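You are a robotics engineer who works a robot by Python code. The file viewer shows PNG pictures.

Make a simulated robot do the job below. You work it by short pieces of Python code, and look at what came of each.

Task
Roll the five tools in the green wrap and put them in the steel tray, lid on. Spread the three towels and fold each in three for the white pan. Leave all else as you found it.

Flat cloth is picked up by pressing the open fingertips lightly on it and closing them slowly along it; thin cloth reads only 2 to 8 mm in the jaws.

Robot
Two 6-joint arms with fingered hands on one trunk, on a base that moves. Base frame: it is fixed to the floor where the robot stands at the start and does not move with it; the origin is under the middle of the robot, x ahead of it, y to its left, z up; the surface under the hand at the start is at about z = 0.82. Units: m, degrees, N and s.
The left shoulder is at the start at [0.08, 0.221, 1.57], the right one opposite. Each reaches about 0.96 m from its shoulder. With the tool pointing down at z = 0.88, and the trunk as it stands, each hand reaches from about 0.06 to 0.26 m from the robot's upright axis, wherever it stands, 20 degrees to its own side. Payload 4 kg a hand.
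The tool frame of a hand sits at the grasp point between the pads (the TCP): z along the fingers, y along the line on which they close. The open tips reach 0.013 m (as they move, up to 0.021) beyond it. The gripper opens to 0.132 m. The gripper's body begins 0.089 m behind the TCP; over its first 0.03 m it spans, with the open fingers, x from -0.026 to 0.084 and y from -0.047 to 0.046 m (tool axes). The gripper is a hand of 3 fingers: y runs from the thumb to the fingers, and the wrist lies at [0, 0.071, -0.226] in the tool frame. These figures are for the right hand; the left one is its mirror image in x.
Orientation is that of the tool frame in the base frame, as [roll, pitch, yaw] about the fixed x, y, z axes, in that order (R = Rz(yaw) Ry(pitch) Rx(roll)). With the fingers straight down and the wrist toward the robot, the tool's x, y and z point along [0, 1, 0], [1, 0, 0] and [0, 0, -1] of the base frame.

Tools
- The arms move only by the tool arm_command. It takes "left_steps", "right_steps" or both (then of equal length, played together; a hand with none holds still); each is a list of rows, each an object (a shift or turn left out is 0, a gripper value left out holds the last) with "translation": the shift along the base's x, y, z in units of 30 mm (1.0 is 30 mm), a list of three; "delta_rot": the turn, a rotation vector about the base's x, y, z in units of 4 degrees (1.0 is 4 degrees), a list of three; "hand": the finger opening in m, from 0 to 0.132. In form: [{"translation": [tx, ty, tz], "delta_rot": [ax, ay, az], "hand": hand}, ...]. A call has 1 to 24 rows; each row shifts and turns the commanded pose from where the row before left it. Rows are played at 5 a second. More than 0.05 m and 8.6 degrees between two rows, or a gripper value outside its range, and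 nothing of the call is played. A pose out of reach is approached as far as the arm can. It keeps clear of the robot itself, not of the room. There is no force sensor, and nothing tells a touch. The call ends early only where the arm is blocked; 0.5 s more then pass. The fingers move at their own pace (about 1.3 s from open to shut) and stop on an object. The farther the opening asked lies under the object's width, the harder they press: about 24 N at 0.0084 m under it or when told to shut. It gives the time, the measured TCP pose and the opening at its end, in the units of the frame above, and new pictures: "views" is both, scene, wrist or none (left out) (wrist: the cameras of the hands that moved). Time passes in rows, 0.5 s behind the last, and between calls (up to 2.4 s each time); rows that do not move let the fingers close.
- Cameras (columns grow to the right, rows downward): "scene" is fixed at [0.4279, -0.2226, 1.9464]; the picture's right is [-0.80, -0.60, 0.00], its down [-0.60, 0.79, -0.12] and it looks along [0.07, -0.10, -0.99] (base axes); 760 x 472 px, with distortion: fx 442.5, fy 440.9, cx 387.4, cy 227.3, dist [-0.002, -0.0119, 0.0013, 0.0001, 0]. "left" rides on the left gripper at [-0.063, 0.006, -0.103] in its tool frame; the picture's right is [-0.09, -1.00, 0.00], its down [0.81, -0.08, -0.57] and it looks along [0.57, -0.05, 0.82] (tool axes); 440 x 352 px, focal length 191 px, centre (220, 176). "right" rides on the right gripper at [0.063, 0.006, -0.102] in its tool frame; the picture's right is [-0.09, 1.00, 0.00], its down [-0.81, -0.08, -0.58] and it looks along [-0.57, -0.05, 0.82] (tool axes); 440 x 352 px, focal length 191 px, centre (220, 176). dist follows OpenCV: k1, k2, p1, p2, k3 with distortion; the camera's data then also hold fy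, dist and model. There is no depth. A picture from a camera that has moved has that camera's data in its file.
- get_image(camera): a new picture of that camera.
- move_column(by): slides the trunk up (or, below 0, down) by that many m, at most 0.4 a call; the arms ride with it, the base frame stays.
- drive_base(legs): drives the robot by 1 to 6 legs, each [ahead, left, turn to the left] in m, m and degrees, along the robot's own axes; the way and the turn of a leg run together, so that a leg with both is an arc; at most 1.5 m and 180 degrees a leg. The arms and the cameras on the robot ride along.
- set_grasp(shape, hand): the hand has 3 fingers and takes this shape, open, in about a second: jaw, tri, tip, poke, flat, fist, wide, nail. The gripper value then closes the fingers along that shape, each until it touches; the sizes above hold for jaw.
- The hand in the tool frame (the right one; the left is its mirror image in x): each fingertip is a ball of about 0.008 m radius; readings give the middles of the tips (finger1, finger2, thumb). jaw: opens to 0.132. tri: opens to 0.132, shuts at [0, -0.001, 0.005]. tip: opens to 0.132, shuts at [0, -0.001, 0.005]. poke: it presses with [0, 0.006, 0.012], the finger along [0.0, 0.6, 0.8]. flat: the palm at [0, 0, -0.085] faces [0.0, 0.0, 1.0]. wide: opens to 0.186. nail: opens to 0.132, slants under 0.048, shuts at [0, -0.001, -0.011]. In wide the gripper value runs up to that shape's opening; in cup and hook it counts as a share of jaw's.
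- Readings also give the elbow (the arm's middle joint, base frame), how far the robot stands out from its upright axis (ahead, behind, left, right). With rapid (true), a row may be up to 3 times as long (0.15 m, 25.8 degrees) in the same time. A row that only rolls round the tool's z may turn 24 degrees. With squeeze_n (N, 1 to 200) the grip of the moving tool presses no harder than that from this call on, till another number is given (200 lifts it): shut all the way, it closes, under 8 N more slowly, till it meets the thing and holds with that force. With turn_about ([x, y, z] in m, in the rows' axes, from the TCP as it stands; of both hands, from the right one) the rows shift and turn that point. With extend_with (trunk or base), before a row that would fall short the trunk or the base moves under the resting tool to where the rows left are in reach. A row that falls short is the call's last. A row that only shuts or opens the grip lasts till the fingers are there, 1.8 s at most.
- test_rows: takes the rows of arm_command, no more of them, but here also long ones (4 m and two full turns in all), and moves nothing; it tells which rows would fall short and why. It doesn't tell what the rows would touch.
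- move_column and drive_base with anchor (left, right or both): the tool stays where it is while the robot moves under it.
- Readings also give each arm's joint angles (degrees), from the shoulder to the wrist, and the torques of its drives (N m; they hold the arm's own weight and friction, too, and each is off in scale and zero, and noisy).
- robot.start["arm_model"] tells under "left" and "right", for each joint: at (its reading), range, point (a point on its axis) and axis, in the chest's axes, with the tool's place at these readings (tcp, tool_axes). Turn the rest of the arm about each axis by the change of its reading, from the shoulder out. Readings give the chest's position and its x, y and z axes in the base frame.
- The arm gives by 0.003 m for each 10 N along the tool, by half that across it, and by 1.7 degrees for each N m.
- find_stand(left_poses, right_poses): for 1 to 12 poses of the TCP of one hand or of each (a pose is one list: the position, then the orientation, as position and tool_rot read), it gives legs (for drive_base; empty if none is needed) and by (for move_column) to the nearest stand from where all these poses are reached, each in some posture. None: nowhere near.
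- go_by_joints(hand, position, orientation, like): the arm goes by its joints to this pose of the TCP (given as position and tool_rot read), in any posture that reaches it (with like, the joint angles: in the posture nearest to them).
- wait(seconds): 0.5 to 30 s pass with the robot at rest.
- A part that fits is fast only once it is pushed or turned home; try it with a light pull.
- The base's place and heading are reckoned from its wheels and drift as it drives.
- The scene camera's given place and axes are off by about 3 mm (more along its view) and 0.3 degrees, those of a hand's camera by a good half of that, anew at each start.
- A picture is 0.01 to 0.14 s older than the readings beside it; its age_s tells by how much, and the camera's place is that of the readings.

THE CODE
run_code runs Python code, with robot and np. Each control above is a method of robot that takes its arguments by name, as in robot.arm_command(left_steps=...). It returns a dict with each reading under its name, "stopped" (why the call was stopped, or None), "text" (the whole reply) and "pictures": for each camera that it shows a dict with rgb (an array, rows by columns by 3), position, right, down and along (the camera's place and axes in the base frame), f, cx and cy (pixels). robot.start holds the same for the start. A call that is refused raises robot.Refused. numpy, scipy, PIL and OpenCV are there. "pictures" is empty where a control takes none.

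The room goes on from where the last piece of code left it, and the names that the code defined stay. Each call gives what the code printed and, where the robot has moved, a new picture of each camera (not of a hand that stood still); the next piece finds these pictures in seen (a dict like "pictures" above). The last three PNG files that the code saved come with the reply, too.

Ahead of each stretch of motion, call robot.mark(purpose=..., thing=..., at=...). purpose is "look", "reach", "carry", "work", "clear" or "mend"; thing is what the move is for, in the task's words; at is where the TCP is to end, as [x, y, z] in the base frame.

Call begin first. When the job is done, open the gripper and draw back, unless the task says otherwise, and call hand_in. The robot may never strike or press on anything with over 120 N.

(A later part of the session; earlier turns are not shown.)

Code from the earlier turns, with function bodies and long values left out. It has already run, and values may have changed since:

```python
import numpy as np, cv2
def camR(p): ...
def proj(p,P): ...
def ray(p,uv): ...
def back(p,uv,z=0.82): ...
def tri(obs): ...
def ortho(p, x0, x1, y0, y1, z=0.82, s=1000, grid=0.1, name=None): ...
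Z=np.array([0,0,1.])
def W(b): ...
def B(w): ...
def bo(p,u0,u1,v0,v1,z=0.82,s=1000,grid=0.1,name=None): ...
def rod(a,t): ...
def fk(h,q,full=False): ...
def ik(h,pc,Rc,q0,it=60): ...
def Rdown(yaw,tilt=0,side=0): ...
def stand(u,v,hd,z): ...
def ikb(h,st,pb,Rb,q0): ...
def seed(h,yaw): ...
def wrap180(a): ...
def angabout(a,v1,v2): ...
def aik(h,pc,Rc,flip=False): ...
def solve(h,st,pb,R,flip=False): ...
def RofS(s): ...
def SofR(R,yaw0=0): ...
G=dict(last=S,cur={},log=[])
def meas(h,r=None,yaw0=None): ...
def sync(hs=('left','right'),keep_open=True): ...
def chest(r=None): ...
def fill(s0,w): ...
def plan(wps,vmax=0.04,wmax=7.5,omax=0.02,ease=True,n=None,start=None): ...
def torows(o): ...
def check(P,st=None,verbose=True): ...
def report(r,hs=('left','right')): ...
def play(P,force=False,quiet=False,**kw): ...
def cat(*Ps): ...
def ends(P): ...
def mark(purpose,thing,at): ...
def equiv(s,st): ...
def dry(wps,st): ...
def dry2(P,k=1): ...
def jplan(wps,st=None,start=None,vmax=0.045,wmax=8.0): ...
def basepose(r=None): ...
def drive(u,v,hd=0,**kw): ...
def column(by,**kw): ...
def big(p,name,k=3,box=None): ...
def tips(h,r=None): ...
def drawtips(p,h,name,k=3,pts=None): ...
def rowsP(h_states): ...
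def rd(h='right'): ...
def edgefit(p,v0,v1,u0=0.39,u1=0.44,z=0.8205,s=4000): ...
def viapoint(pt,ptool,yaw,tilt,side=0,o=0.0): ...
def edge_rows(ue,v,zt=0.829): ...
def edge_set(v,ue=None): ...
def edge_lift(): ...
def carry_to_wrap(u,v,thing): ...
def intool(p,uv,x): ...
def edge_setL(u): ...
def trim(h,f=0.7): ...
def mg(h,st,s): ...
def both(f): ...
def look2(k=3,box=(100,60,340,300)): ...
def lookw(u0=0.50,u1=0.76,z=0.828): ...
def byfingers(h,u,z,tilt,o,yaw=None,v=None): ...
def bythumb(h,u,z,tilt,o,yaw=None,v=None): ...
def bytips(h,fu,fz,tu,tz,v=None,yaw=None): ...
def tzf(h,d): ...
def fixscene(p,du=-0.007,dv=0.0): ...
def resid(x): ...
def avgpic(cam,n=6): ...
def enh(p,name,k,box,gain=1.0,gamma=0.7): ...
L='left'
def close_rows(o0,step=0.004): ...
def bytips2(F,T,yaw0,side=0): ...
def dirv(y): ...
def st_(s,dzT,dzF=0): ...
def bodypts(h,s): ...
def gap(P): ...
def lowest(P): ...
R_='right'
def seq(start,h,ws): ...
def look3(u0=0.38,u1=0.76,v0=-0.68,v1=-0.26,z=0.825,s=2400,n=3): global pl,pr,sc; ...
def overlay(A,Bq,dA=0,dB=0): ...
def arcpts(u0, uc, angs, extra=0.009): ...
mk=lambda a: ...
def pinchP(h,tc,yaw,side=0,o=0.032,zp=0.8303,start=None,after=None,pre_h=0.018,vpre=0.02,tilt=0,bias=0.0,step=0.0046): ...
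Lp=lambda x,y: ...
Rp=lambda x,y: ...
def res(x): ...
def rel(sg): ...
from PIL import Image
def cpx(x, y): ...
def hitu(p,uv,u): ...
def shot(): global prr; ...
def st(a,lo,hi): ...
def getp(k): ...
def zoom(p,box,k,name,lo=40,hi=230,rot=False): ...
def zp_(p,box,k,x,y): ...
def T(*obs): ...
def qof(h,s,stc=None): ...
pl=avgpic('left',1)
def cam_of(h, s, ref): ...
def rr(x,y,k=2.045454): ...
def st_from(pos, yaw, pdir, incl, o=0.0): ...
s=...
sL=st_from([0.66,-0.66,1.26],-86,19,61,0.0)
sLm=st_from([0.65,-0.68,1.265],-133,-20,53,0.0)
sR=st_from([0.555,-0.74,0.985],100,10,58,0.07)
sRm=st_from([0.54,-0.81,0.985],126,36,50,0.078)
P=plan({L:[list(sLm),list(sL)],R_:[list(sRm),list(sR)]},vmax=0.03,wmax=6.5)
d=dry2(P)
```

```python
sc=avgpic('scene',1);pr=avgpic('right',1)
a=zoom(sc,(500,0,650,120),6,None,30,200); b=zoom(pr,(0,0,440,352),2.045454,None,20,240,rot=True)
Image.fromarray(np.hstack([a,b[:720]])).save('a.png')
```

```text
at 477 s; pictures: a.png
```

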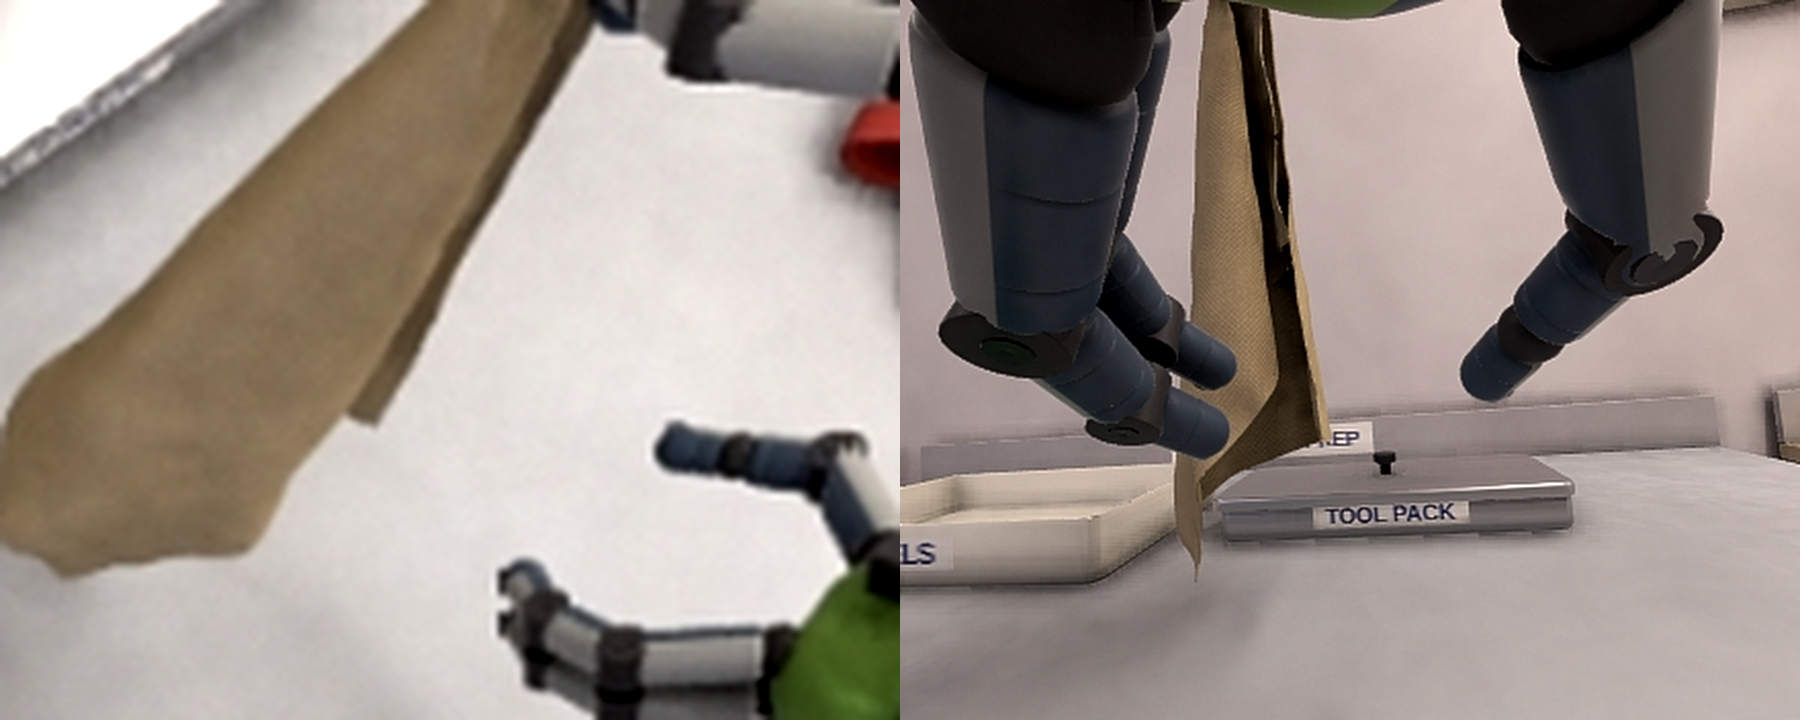

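```python
scf=fixscene(sc,dv=-0.010)
S=lambda x,y:zp_(scf,(500,0),6,x,y)
print('D',T(rr(1328,442),S(378,426)))
print('hem',T(rr(1312,442),S(348,412)))
print('C',T(rr(1196,580),S(66,577)))
print('hem up',T(rr(1308,300),S(462,258)))
print('corner E?',T(rr(1283,250),S(462,240)))
print(meas(R_),B(np.array(pr['position'])))
zoom(pr,(205,90,315,290),5,'a.png',10,170,rot=True)
```

```text
D (array([ 0.6404, -0.7133,  0.9548]), array([0.0011, 0.0011]))
hem (array([ 0.6509, -0.7042,  0.955 ]), array([0.0012, 0.0012]))
C (array([ 0.6766, -0.6154,  0.8677]), array([0.0001, 0.0001]))
hem up (array([ 0.6577, -0.7125,  1.0405]), array([0.0086, 0.0086]))
corner E? (array([ 0.6573, -0.6981,  1.0706]), array([0.0065, 0.0065]))
[  0.55544047  -0.73861648   0.9876     100.00584587   0.05299191 -58.00003922   0.0701    ] [ 0.43457919 -0.75296399  0.9878    ]
at 477 s; pictures: a.png
```

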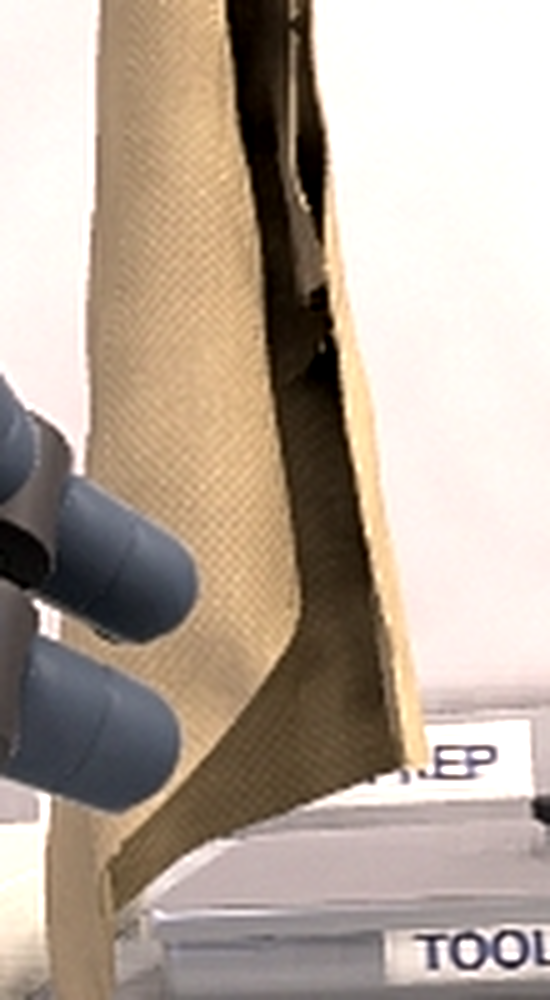

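```python
def rz(x,y,box=(205,90,315,290),k=5): return (pr,[box[2]-(x+0.5)/k-0.5,box[3]-(y+0.5)/k-0.5])
print('D',T(rz(402,765),S(378,426)),T(rz(428,768),S(378,426)))
print('fold',T(rz(300,610),S(292,478)),T(rz(215,725),S(252,550)))
def hitu2(o,u): return np.round(hitu(o[0],o[1],u),4)
for u in (0.635,0.645,0.655): print(u,[hitu2(rz(*xy),u).tolist() for xy in((402,765),(383,660),(300,610),(428,768))])
sc=avgpic('scene',4)
zoom(sc,(525,40,585,100),14,'a.png',20,170)
```

```text
D (array([ 0.6395, -0.7102,  0.9572]), array([0.0001, 0.0001])) (array([ 0.6406, -0.714 ,  0.9549]), array([0.0019, 0.0019]))
fold (array([ 0.6428, -0.6734,  0.9834]), array([0.0173, 0.0173])) (array([ 0.6342, -0.6549,  0.9598]), array([0.0171, 0.0171]))
0.635 [[0.635, -0.7111, 0.9578], [0.635, -0.7087, 0.9801], [0.635, -0.6913, 0.9922], [0.635, -0.7166, 0.9568]]
0.645 [[0.645, -0.709, 0.9563], [0.645, -0.7065, 0.9798], [0.645, -0.6882, 0.9924], [0.645, -0.7148, 0.9553]]
0.655 [[0.655, -0.7069, 0.9548], [0.655, -0.7042, 0.9794], [0.655, -0.6851, 0.9926], [0.655, -0.7129, 0.9538]]
at 477 s; pictures: a.png
```

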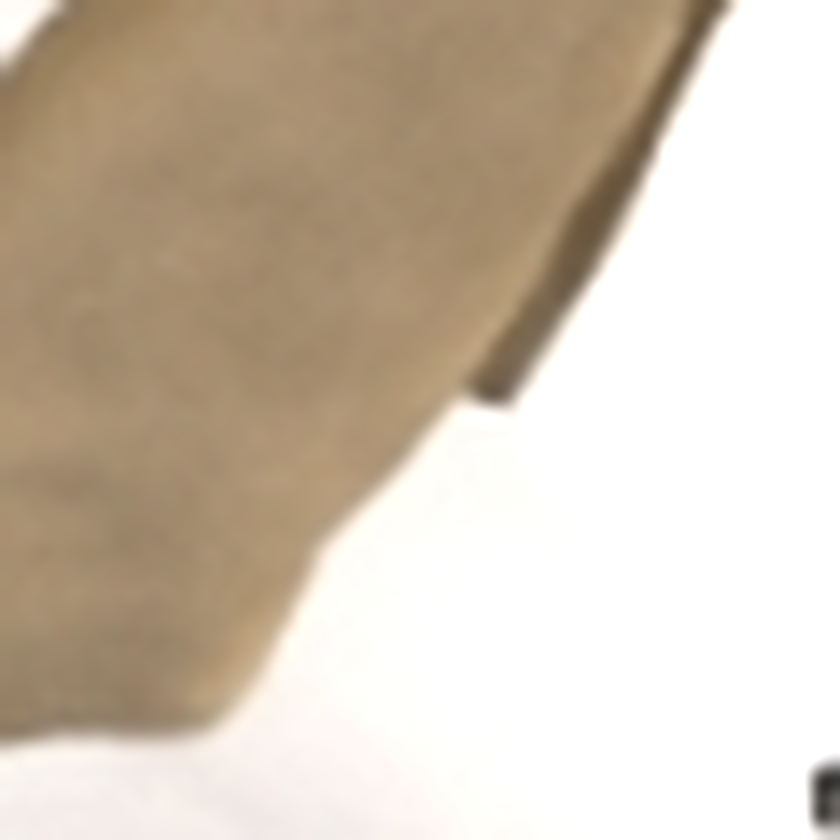

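```python
mark('reach','tan towel',[0.658,-0.714,0.981])
a=st_from([0.615,-0.718,0.988],96,6,58,0.022); b=st_from([0.658,-0.7145,0.981],96,6,58,0.02)
P1=plan({R_:[list(a),list(b)]},vmax=[0.03,0.015])
P2=seq(P1[R_][-1],R_,close_rows(0.02,0.007)+[dict(o=0),dict(o=0)])
P=cat(P1,P2); print(check(P),gap(P))
play(P,quiet=True,squeeze_n=24)
print(meas(R_),tips(R_))
sc=avgpic('scene',1);pr=avgpic('right',1)
a=zoom(sc,(500,0,650,120),6,None,30,200); b=zoom(pr,(0,0,440,352),2.045454,None,20,240,rot=True)
Image.fromarray(np.hstack([a,b[:720]])).save('a.png')
```

```text
right rows 12 margin 30 at 2 max joint step 5 end q [-38, 1, 96, -64, -80, -34]
30.186271900839344 (np.float64(0.093), 7)
[  0.55626427  -0.73824052   0.9863      99.7906507    0.         -58.           0.0542    ] [[ 0.54783522 -0.70316299  0.97349501]
 [ 0.56086972 -0.70172555  0.9934984 ]
 [ 0.56444858 -0.77133072  0.98454063]]
at 478 s; pictures: scene, right, a.png
```

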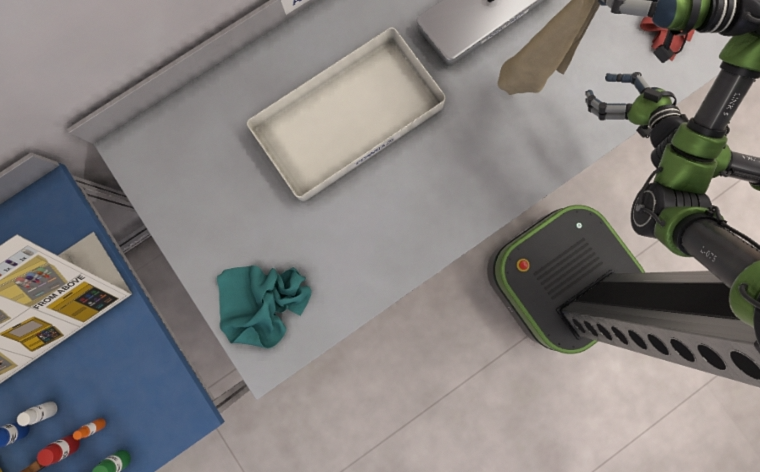

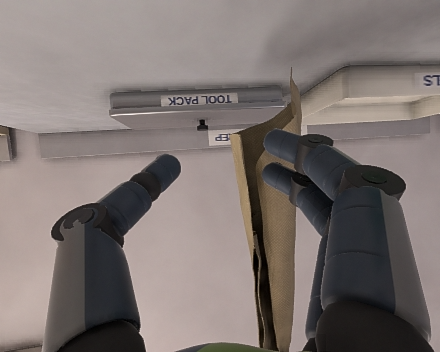

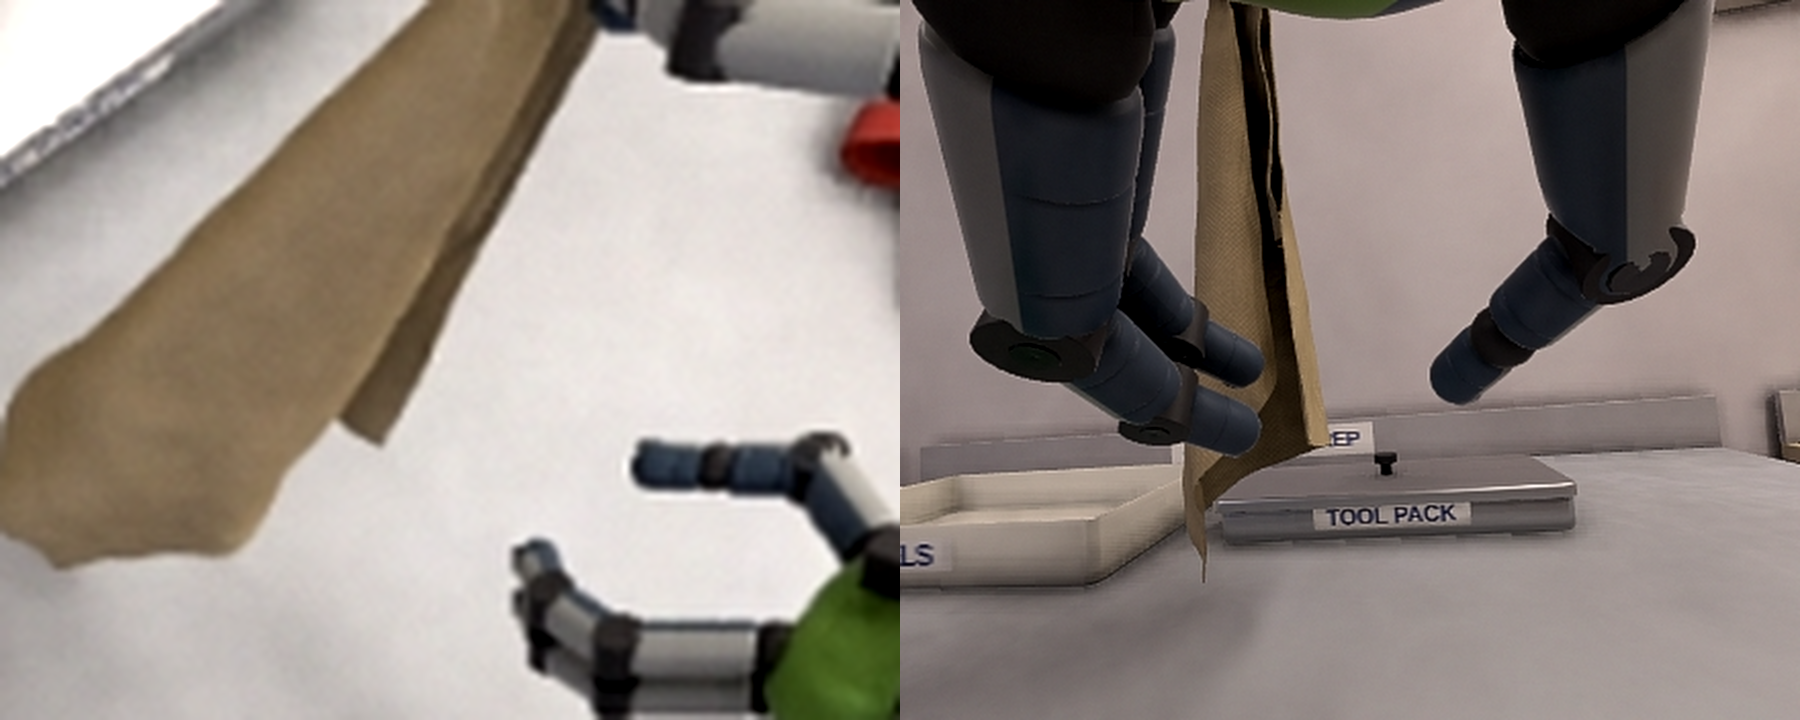

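```python
print(G['last']['text'][:1800]); print(G['last']['stopped'])
```

```text
time_s: 477.4
left_position: [0.4191, -0.833, 1.2605]
left_tool_rot: [-138.6, -49.8, -48.5]
left_opening: 0.0058
left_shape: jaw
left_fingertips: [[-0.0117, 0.0052, 0.0035], [0.0117, 0.0048, 0.003], [-0.0007, -0.004, -0.0006]]
left_joint angles: [-45.5, 22.2, 0.0, 110.3, -91.9, -100.3, -82.0]
left_joint torques: [0.13, 15.55, -0.39, 5.24, -0.7, 0.5, 0.19]
left_elbow: [0.0811, -0.6442, 1.1393]
right_position: [0.298, -0.875, 0.9863]
right_tool_rot: [180.0, 58.0, 171.6]
right_opening: 0.0542
right_shape: jaw
right_fingertips: [[0.0121, 0.036, 0.0048], [-0.0118, 0.0352, 0.0053], [0.0002, -0.034, 0.003]]
right_joint angles: [-45.6, -14.8, 0.0, 112.4, -65.0, -84.1, -32.8]
right_joint torques: [-2.02, 3.39, -1.68, 7.56, -0.67, 0.14, 0.05]
right_elbow: [-0.1874, -0.9328, 1.1011]
right hand out of reach, approached as far as the arm can: row 1 (row 1: the arm would meet the other arm; short by 0.011 m and 1.0 degrees)
right joints allow a turn about the tool's z of: [0.0, -110.0]
trunk travel left (down, up): [-0.723, 0.117]
robot x, y, heading: [-0.1477, -0.6713, -18.3]
stands out: [0.606, 0.29, 0.321, 0.338]
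chest position: [-0.1399, -0.6722, 1.4711]
chest axes: [[0.9485, -0.3167, -0.0016], [0.3167, 0.9485, 0.0006], [0.0013, -0.0011, 1.0]]
None
at 478 s; pictures: none, as the robot has not moved
```

```python
sync((R_,)); G['cur'][R_][6]=0.054
def play(P,force=False,quiet=True,dry=True,**kw):
    if check(P,verbose=not quiet)<-1 and not force: raise RuntimeError('model says out of reach')
    if dry:
        N=len(next(iter(P.values())))-1; idx=np.unique(np.linspace(0,N,min(N,24)+1).round().astype(int))
        t=robot.test_rows(**{h+'_steps':torows(o[idx]) for h,o in P.items()})['text']
        if 'every row' not in t: print(t[:700]); raise RuntimeError('dry run failed')
    rows={h:torows(o) for h,o in P.items()}; N=len(next(iter(rows.values())))
    nc=int(np.ceil(N/24)); cuts=np.linspace(0,N,nc+1).round().astype(int)
    for a,b in zip(cuts[:-1],cuts[1:]):
        r=robot.arm_command(**{h+'_steps':rows[h][a:b] for h in rows},**kw); G['last']=r
        for h in P: G['cur'][h]=P[h][b].copy()
        if r['stopped'] or 'out of reach' in r['text']:
            print('STOPPED',r['stopped'],[l for l in r['text'].split('\n') if 'out of reach' in l]); sync(tuple(P)); raise RuntimeError('stopped')
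    return r
sc=avgpic('scene',1);pr=avgpic('right',1)
a=zoom(sc,(500,0,650,120),6,None,30,200); b=zoom(pr,(205,130,315,250),6,None,10,170,rot=True)
Image.fromarray(np.hstack([a,b[:720]])).save('a.png')
a=st_from([0.61,-0.724,0.987],103,13,58,0.024); b=st_from([0.655,-0.7145,0.981],101,11,58,0.02)
P1=plan({R_:[list(a),list(b)]},vmax=[0.025,0.015]); print(dry2(P1))
```

```text
every row is in reach
at 478 s; pictures: scene, a.png
```

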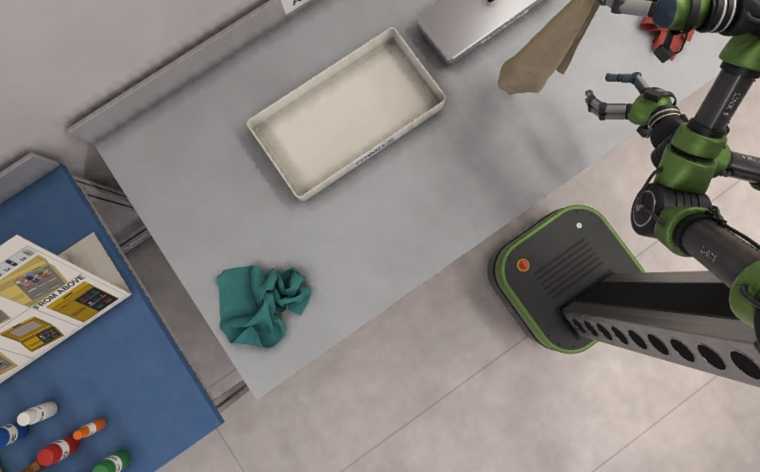

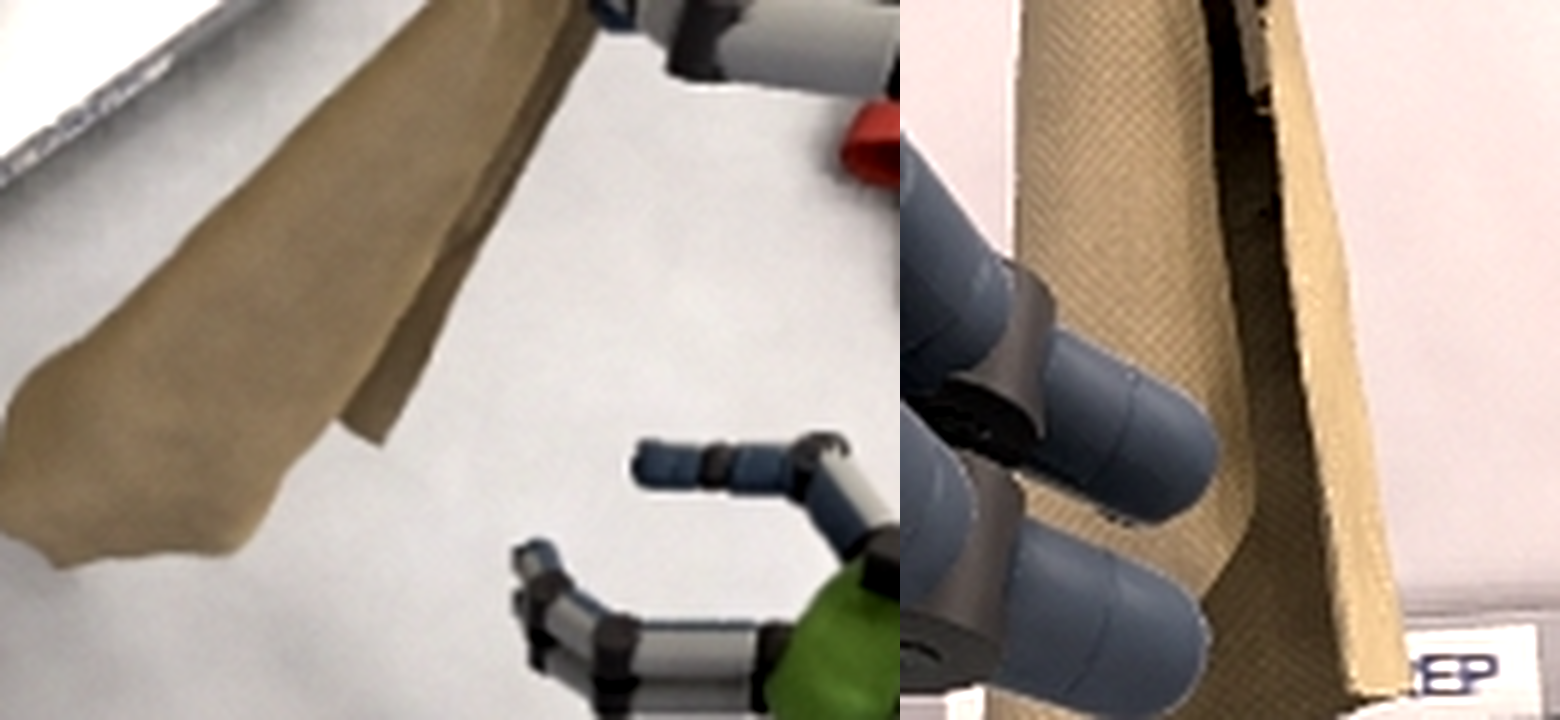

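```python
scf=fixscene(sc,dv=-0.010)
D2=T(rz(448,695,(205,130,315,250),6),S(383,446)); print(D2)
Dm=(D2[0]+np.array([0.6395,-0.7102,0.9572]))/2; print(Dm)
tg=Dm+np.array([0.02,-0.005,0.025])
mark('reach','tan towel',list(tg))
a=st_from([tg[0]-0.045,tg[1]-0.005,0.987],103,13,58,0.024); b=st_from(tg,101,11,58,0.021)
P1=plan({R_:[list(a),list(b)]},vmax=[0.022,0.015])
P2=seq(P1[R_][-1],R_,close_rows(0.021,0.007)+[dict(o=0),dict(o=0)])
P=cat(P1,P2)
play(P,squeeze_n=24)
print(meas(R_),tips(R_))
sc=avgpic('scene',1);pr=avgpic('right',1)
a=zoom(sc,(500,0,650,120),6,None,30,200); b=zoom(pr,(0,0,440,352),2.045454,None,20,240,rot=True)
Image.fromarray(np.hstack([a,b[:720]])).save('a.png')
```

```text
(array([ 0.6315, -0.706 ,  0.9562]), array([0.0014, 0.0014]))
[ 0.6355 -0.7081  0.9567]
right hand would fall short: row 1 (row 1: the arm would meet the other arm; short by 0.009 m and 1.0 degrees; another posture of the arm reaches the last pose; with extend_with the robot looks for a place from which the rows are in reach)
right fingertips at the last pose, as now bent (base frame): [[0.402, -0.846, 0.969], [0.415, -0.848, 0.989], [0.399, -0.916, 0.98]]
Traceback (most recent call last):
  File "code179", line 10, in <module>
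    play(P,squeeze_n=24)
    ~~~~^^^^^^^^^^^^^^^^
  File "code178", line 7, in play
    if 'every row' not in t: print(t[:700]); raise RuntimeError('dry run failed')
                                             ^^^^^^^^^^^^^^^^^^^^^^^^^^^^^^^^^^^^
RuntimeError: dry run failed
at 478 s; pictures: scene
```

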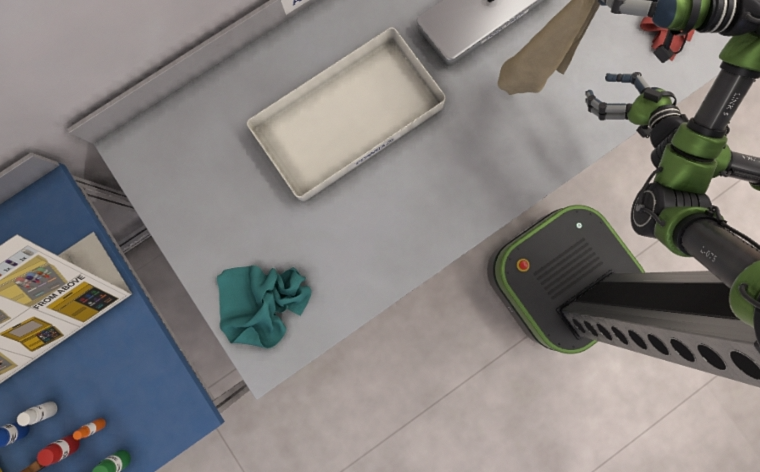

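```python
a0=st_from([0.58,-0.734,0.986],106,16,58,0.035)
a=st_from([tg[0]-0.042,tg[1]-0.006,0.986],106,16,58,0.023); b=st_from(tg,104,14,58,0.021)
P1=plan({R_:[list(a0),list(a),list(b)]},vmax=[0.022,0.022,0.015])
P2=seq(P1[R_][-1],R_,close_rows(0.021,0.007)+[dict(o=0),dict(o=0)])
P=cat(P1,P2)
play(P,squeeze_n=24)
print(meas(R_),tips(R_))
sc=avgpic('scene',1);pr=avgpic('right',1)
a=zoom(sc,(500,0,650,120),6,None,30,200); b=zoom(pr,(0,0,440,352),2.045454,None,20,240,rot=True)
Image.fromarray(np.hstack([a,b[:720]])).save('a.png')
```

```text
[  0.65501387  -0.7107384    0.9808     104.04450931  -0.15986236 -57.80035415   0.0001    ] [[ 0.65233711 -0.70724817  0.96808649]
 [ 0.66564518 -0.70408035  0.98830703]
 [ 0.66032968 -0.71538037  0.97836395]]
at 483 s; pictures: scene, right, a.png
```

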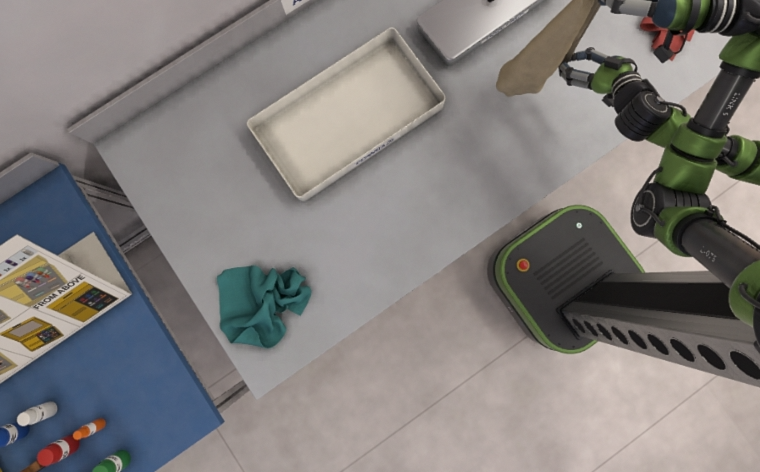

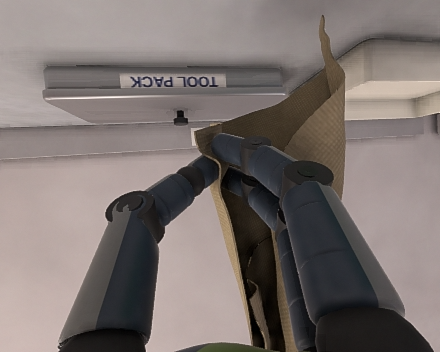

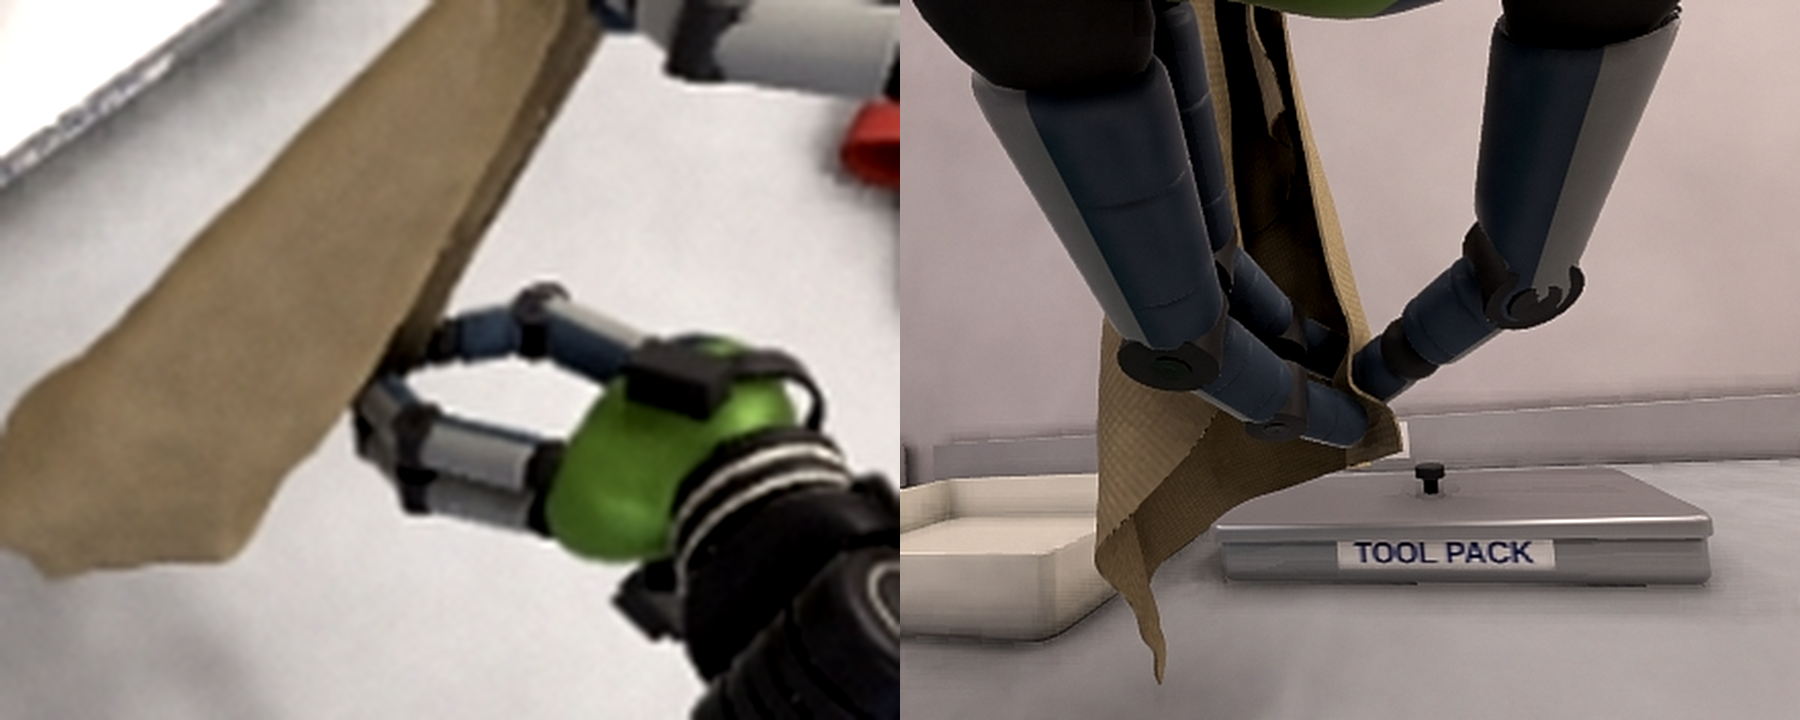

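```python
for y in(-170,-160,-150):
    print('L',y,[ (t,qof(L,[0.72,-0.525,1.14,y,t,0])) for t in (25,40)])
    print('R',-y,[ (t,qof(R_,[0.72,-0.795,1.14,-y,t,0])) for t in (25,40)])
wl=[[0.68,-0.61,1.235,-112,28,40,0],[0.70,-0.555,1.19,-138,31,20,0],[0.72,-0.528,1.145,-162,35,3,0]]
wr=[[0.675,-0.745,1.015,122,10,-42,0],[0.70,-0.775,1.075,142,22,-22,0],[0.72,-0.795,1.145,160,35,-3,0]]
P=plan({L:wl,R_:wr},vmax=0.035,wmax=7)
print(check(P),gap(P),np.round(np.linalg.norm(P[L][:,:3]-P[R_][:,:3],axis=1),3)); print(dry2(P))
```

```text
L -170 [(25, ([-13, 15, 115, -22, -69, -162], 10)), (40, ([-15, 7, 118, -33, -51, -153], 18))]
R 170 [(25, ([-18, 17, 113, -27, -70, -157], 14)), (40, ([-21, 9, 116, -39, -53, -148], 24))]
L -160 [(25, ([-16, 17, 113, -34, -73, -152], 20)), (40, ([-19, 9, 115, -48, -58, -142], 30))]
R 160 [(25, ([-21, 19, 110, -38, -75, -148], 24)), (40, ([-25, 12, 112, -52, -61, -138], 34))]
L -150 [(25, ([-18, 20, 109, -44, -78, -143], 28)), (40, ([-22, 13, 110, -59, -66, -133], 36))]
R 150 [(25, ([-24, 22, 106, -48, -80, -140], 32)), (40, ([-28, 15, 106, -63, -69, -130], 40))]
left rows 12 margin 15 at 0 max joint step 7 end q [-16, 11, 117, -36, -61, -148]
right rows 12 margin 30 at 12 max joint step 11 end q [-23, 13, 113, -44, -64, -142]
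16.6494874894491 (np.float64(0.044), 10) [0.283 0.28  0.273 0.266 0.259 0.254 0.25  0.248 0.248 0.25  0.255 0.262 0.267]
every row is in reach
at 483 s; pictures: scene
```

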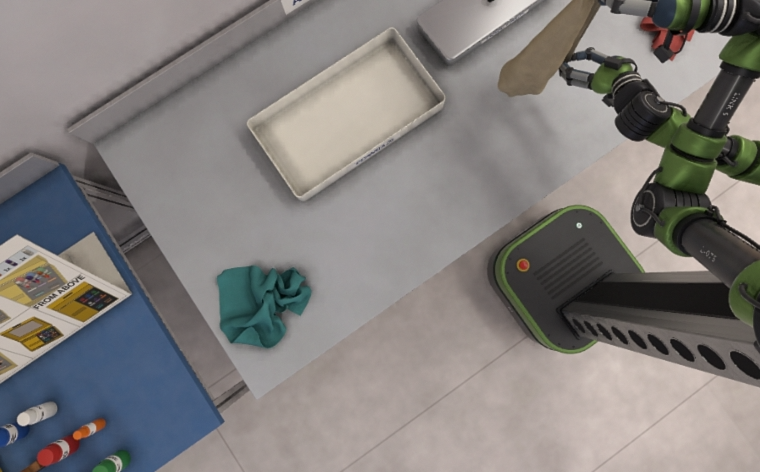

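```python
mark('work','tan towel',[0.72,-0.795,1.145])
P=plan({L:wl,R_:wr},vmax=0.025,wmax=6)
play(P)
print(meas(L),meas(R_))
def lookS(box=(400,0,760,240),k=3,n=1):
    global sc,pl,pr
    pl=avgpic('left',n);pr=avgpic('right',n);sc=avgpic('scene',n)
    a=np.hstack([pl['rgb'],pr['rgb']]);a=(np.clip((a/255.)**0.8*1.12,0,1)*255).astype(np.uint8)
    Image.fromarray(a).resize((1760,704),Image.BICUBIC).save('lr.png')
    zoom(sc,box,k,'a.png',10,210)
lookS()
```

```text
[   0.71991364   -0.53057392    1.146      -162.04303185   35.05193952    3.42101237    0.0058    ] [  0.7195451   -0.79500441   1.145      159.89235041  35.26442308  -2.93981916   0.0001    ]
at 489 s; pictures: scene, right, left, lr.png, a.png
```

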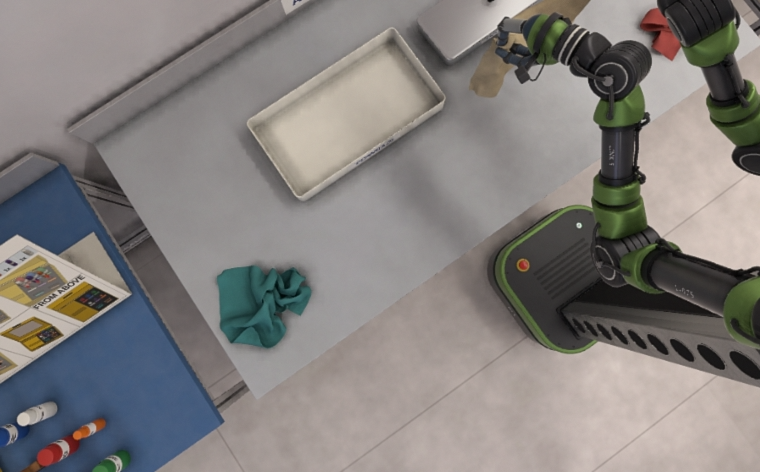

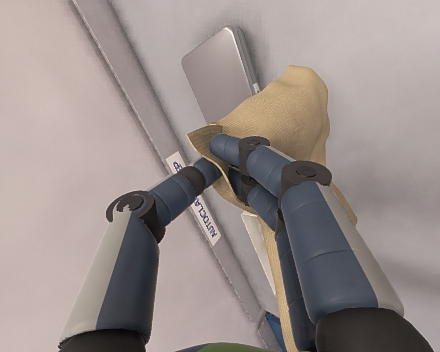

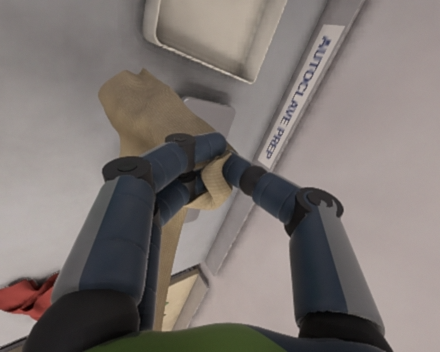

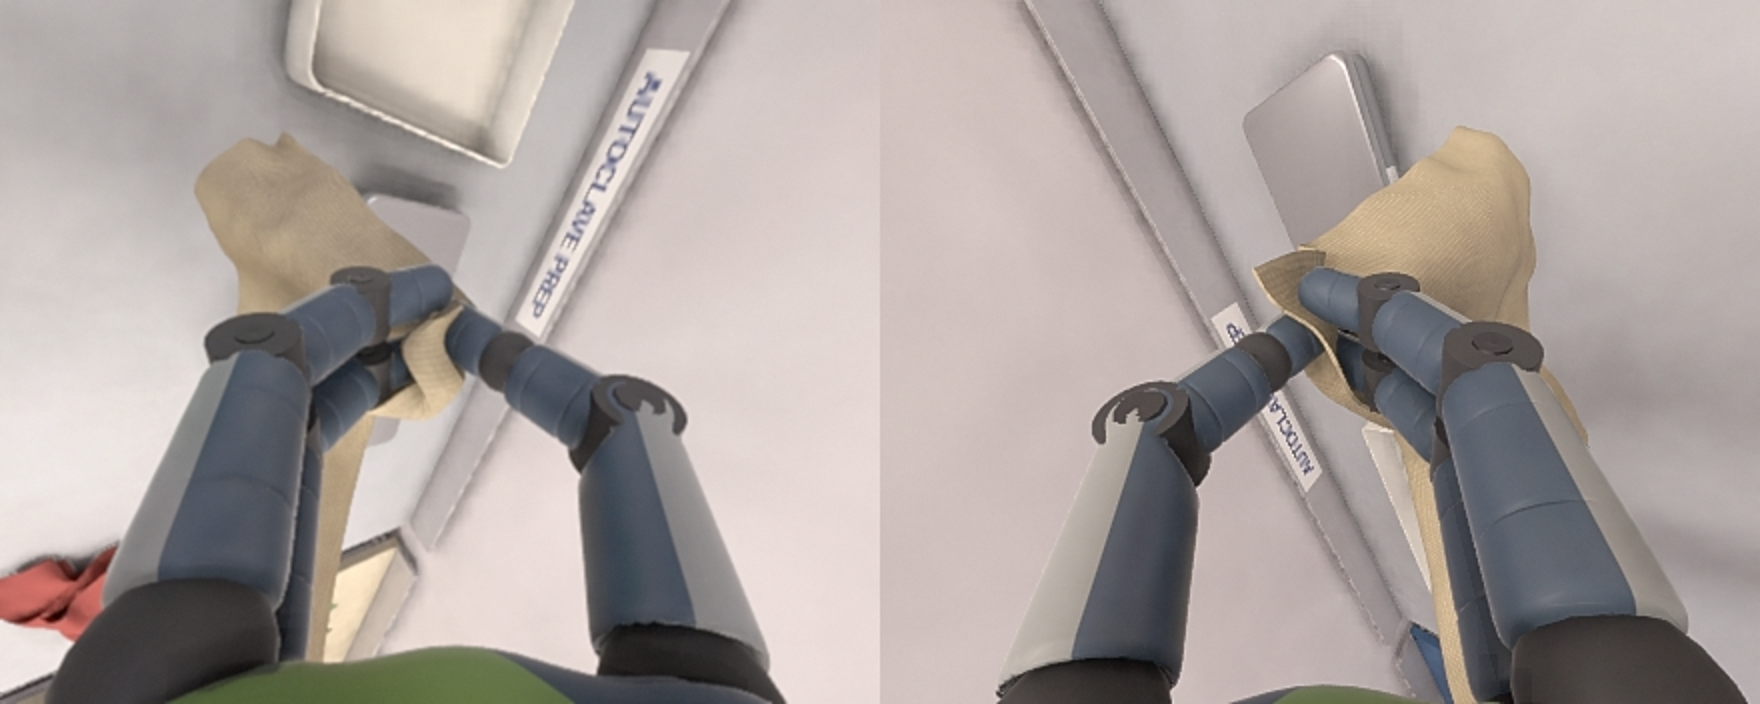

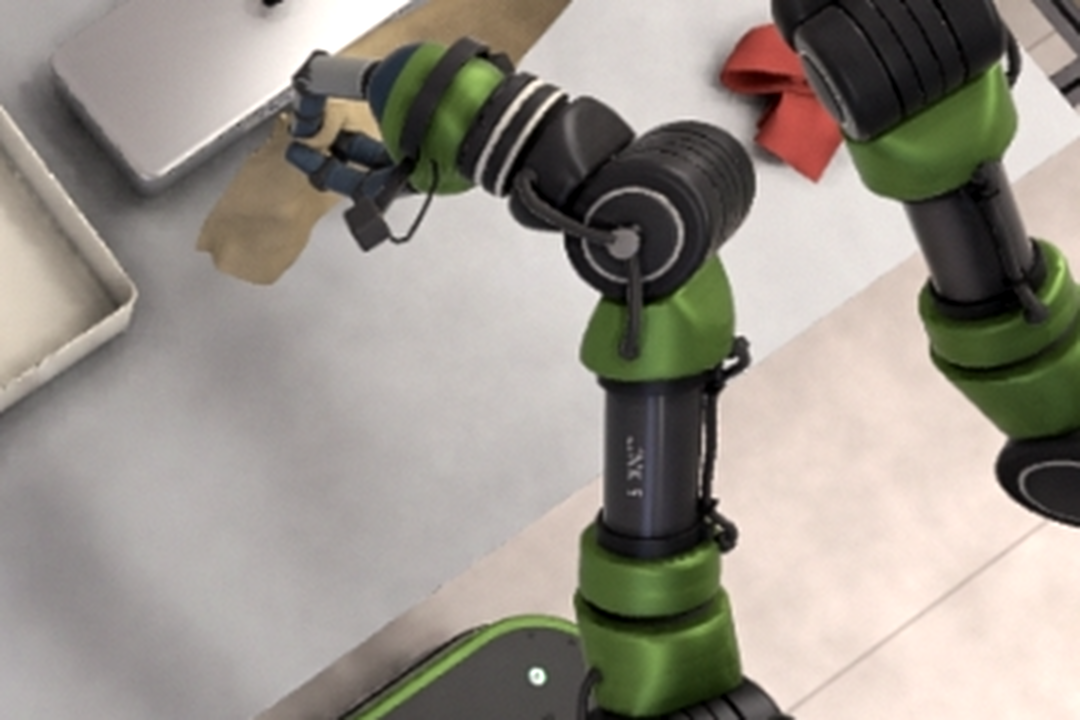

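```python
scf=fixscene(sc,dv=-0.010)
S=lambda x,y:zp_(scf,(400,0),3,x,y)
print(T(Lp(285,132),S(197,247)),T(Lp(195,187),S(272,283)),T(Lp(248,138),S(215,268)))
print(T(Lp(195,187),Rp(1587,445)),T(Lp(240,272),Rp(1545,365)))
for u in(0.70,0.72,0.74): print(u,[hitu2(Rp(x,y),u).tolist() for x,y in((1455,126),(1497,135),(1528,175),(1535,270),(1587,445))])
```

```text
(array([ 0.7406, -0.5078,  0.9437]), array([0.0103, 0.0103])) (array([ 0.6946, -0.5577,  0.911 ]), array([0.0059, 0.0059])) (array([ 0.7233, -0.5181,  0.927 ]), array([0.0095, 0.0095]))
(array([ 0.6889, -0.554 ,  0.9339]), array([0.0037, 0.0037])) (array([ 0.7222, -0.6185,  0.9092]), array([0.0006, 0.0006]))
0.7 [[0.7, -0.8307, 1.0553], [0.7, -0.8185, 1.0073], [0.7, -0.7891, 0.9645], [0.7, -0.737, 0.9793], [0.7, -0.5158, 0.8955]]
0.72 [[0.72, -0.8289, 1.0019], [0.72, -0.8129, 0.9385], [0.72, -0.7741, 0.882], [0.72, -0.7052, 0.9015], [0.72, -0.4133, 0.7909]]
0.74 [[0.74, -0.8272, 0.9485], [0.74, -0.8073, 0.8698], [0.74, -0.7591, 0.7995], [0.74, -0.6735, 0.8237], [0.74, -0.3107, 0.6863]]
at 489 s; pictures: none, as the robot has not moved
```

```python
path=[(0.76,1.105,35,35),(0.735,1.045,33,35),(0.625,0.935,20,35),(0.54,0.866,8,35),(0.485,0.848,0,33)]
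wl=[[u,-0.525,z+(0.002 if z<0.9 else 0),-162,tl,0,0] for u,z,tl,tr in path]
wr=[[u-(0.008 if z<0.9 else 0),-0.798,z,160,tr,0,0] for u,z,tl,tr in path]
P=plan({L:wl,R_:wr},vmax=[0.022,0.025,0.03,0.03,0.02],wmax=6)
print(check(P),gap(P),lowest(P))
mark('work','tan towel',[0.477,-0.798,0.848])
play(P)
print(meas(L),meas(R_))
look3(0.40,0.82,-0.92,-0.42,0.824,2200,2)
```

```text
left rows 19 margin 23 at 0 max joint step 5 end q [-18, -16, 108, -26, -61, -137]
right rows 19 margin 29 at 0 max joint step 5 end q [-47, -21, 99, -77, -65, -84]
24.125494905130154 (np.float64(0.031), 3) {'left': np.float64(0.859), 'right': np.float64(0.841)}
[   0.48497607   -0.52546119    0.8516     -162.11144372   -0.39999452    0.30000731    0.006     ] [  0.47594884  -0.79589477   0.8478     159.99508482  33.09948801  -0.35811404   0.0001    ]
at 495 s; pictures: scene, right, left, lr.png, o0.png
```

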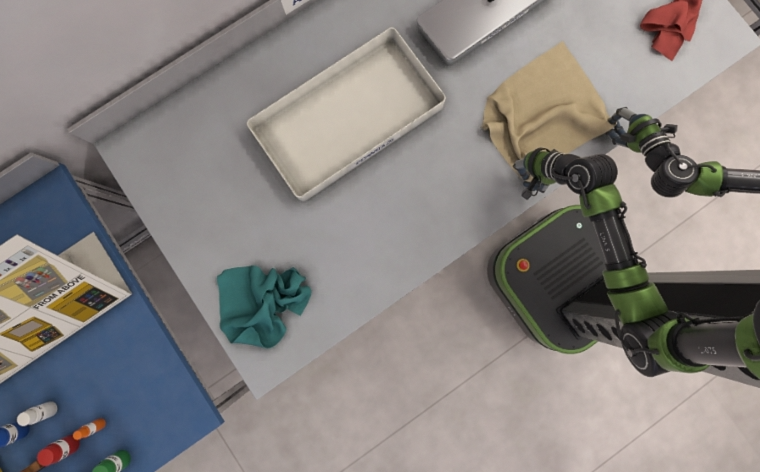

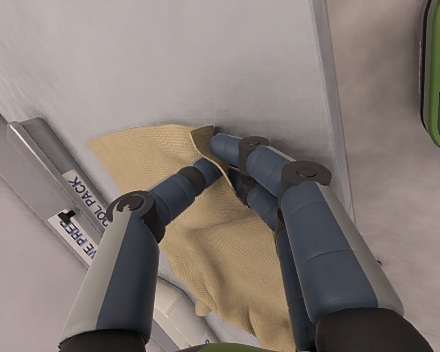

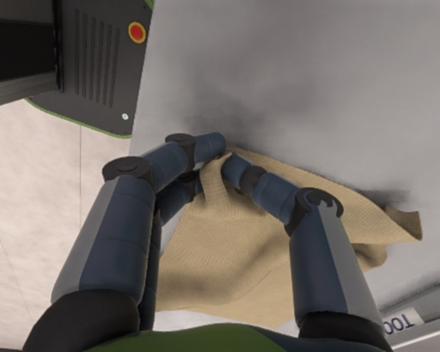

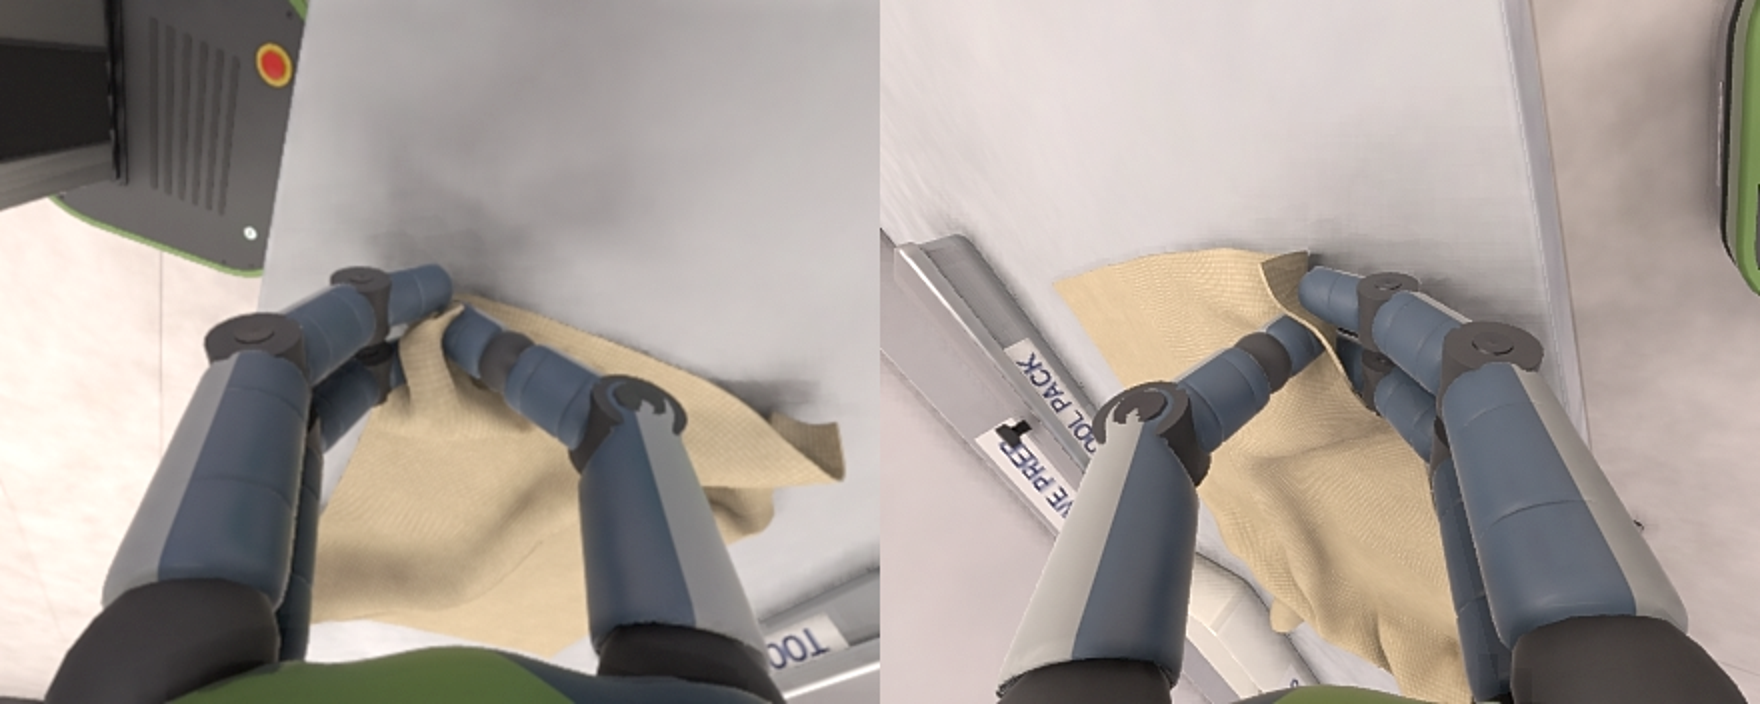

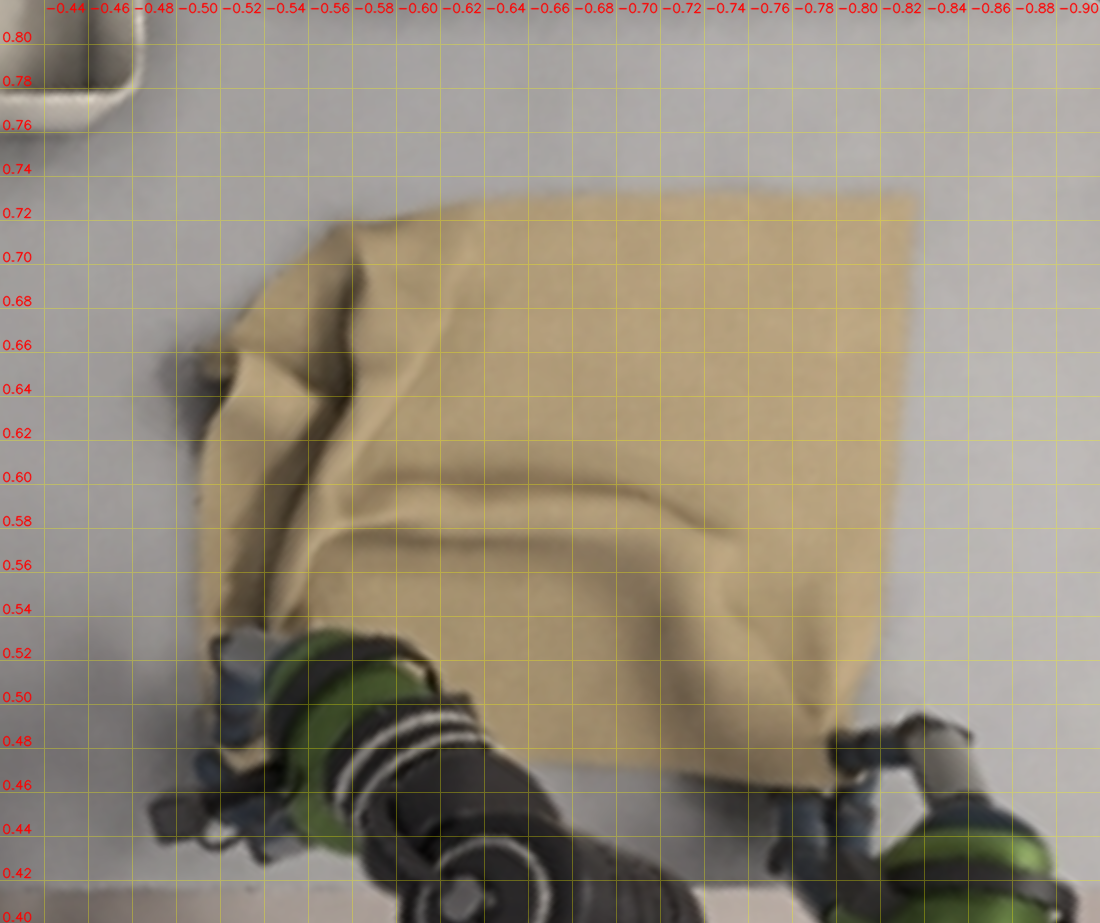

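```python
mark('clear','tan towel',[0.55,-0.47,0.95])
P=plan({L:[dict(o=0.012,z=0.846),dict(o=0.04,z=0.848),[0.485,-0.51,0.885,-160,3,0,0.045],[0.56,-0.465,0.94,-150,8,0,0.045]],
        R_:[dict(o=0.012,z=0.845),dict(o=0.04,z=0.851,u=0.474),[0.465,-0.812,0.885,158,26,0,0.045],[0.56,-0.87,0.94,150,10,0,0.045]]},vmax=[0.01,0.01,0.025,0.04],omax=0.016)
play(P)
look3(0.40,0.82,-0.92,-0.42,0.824,2200,3)
```

```text
at 498 s; pictures: scene, right, left, lr.png, o0.png
```

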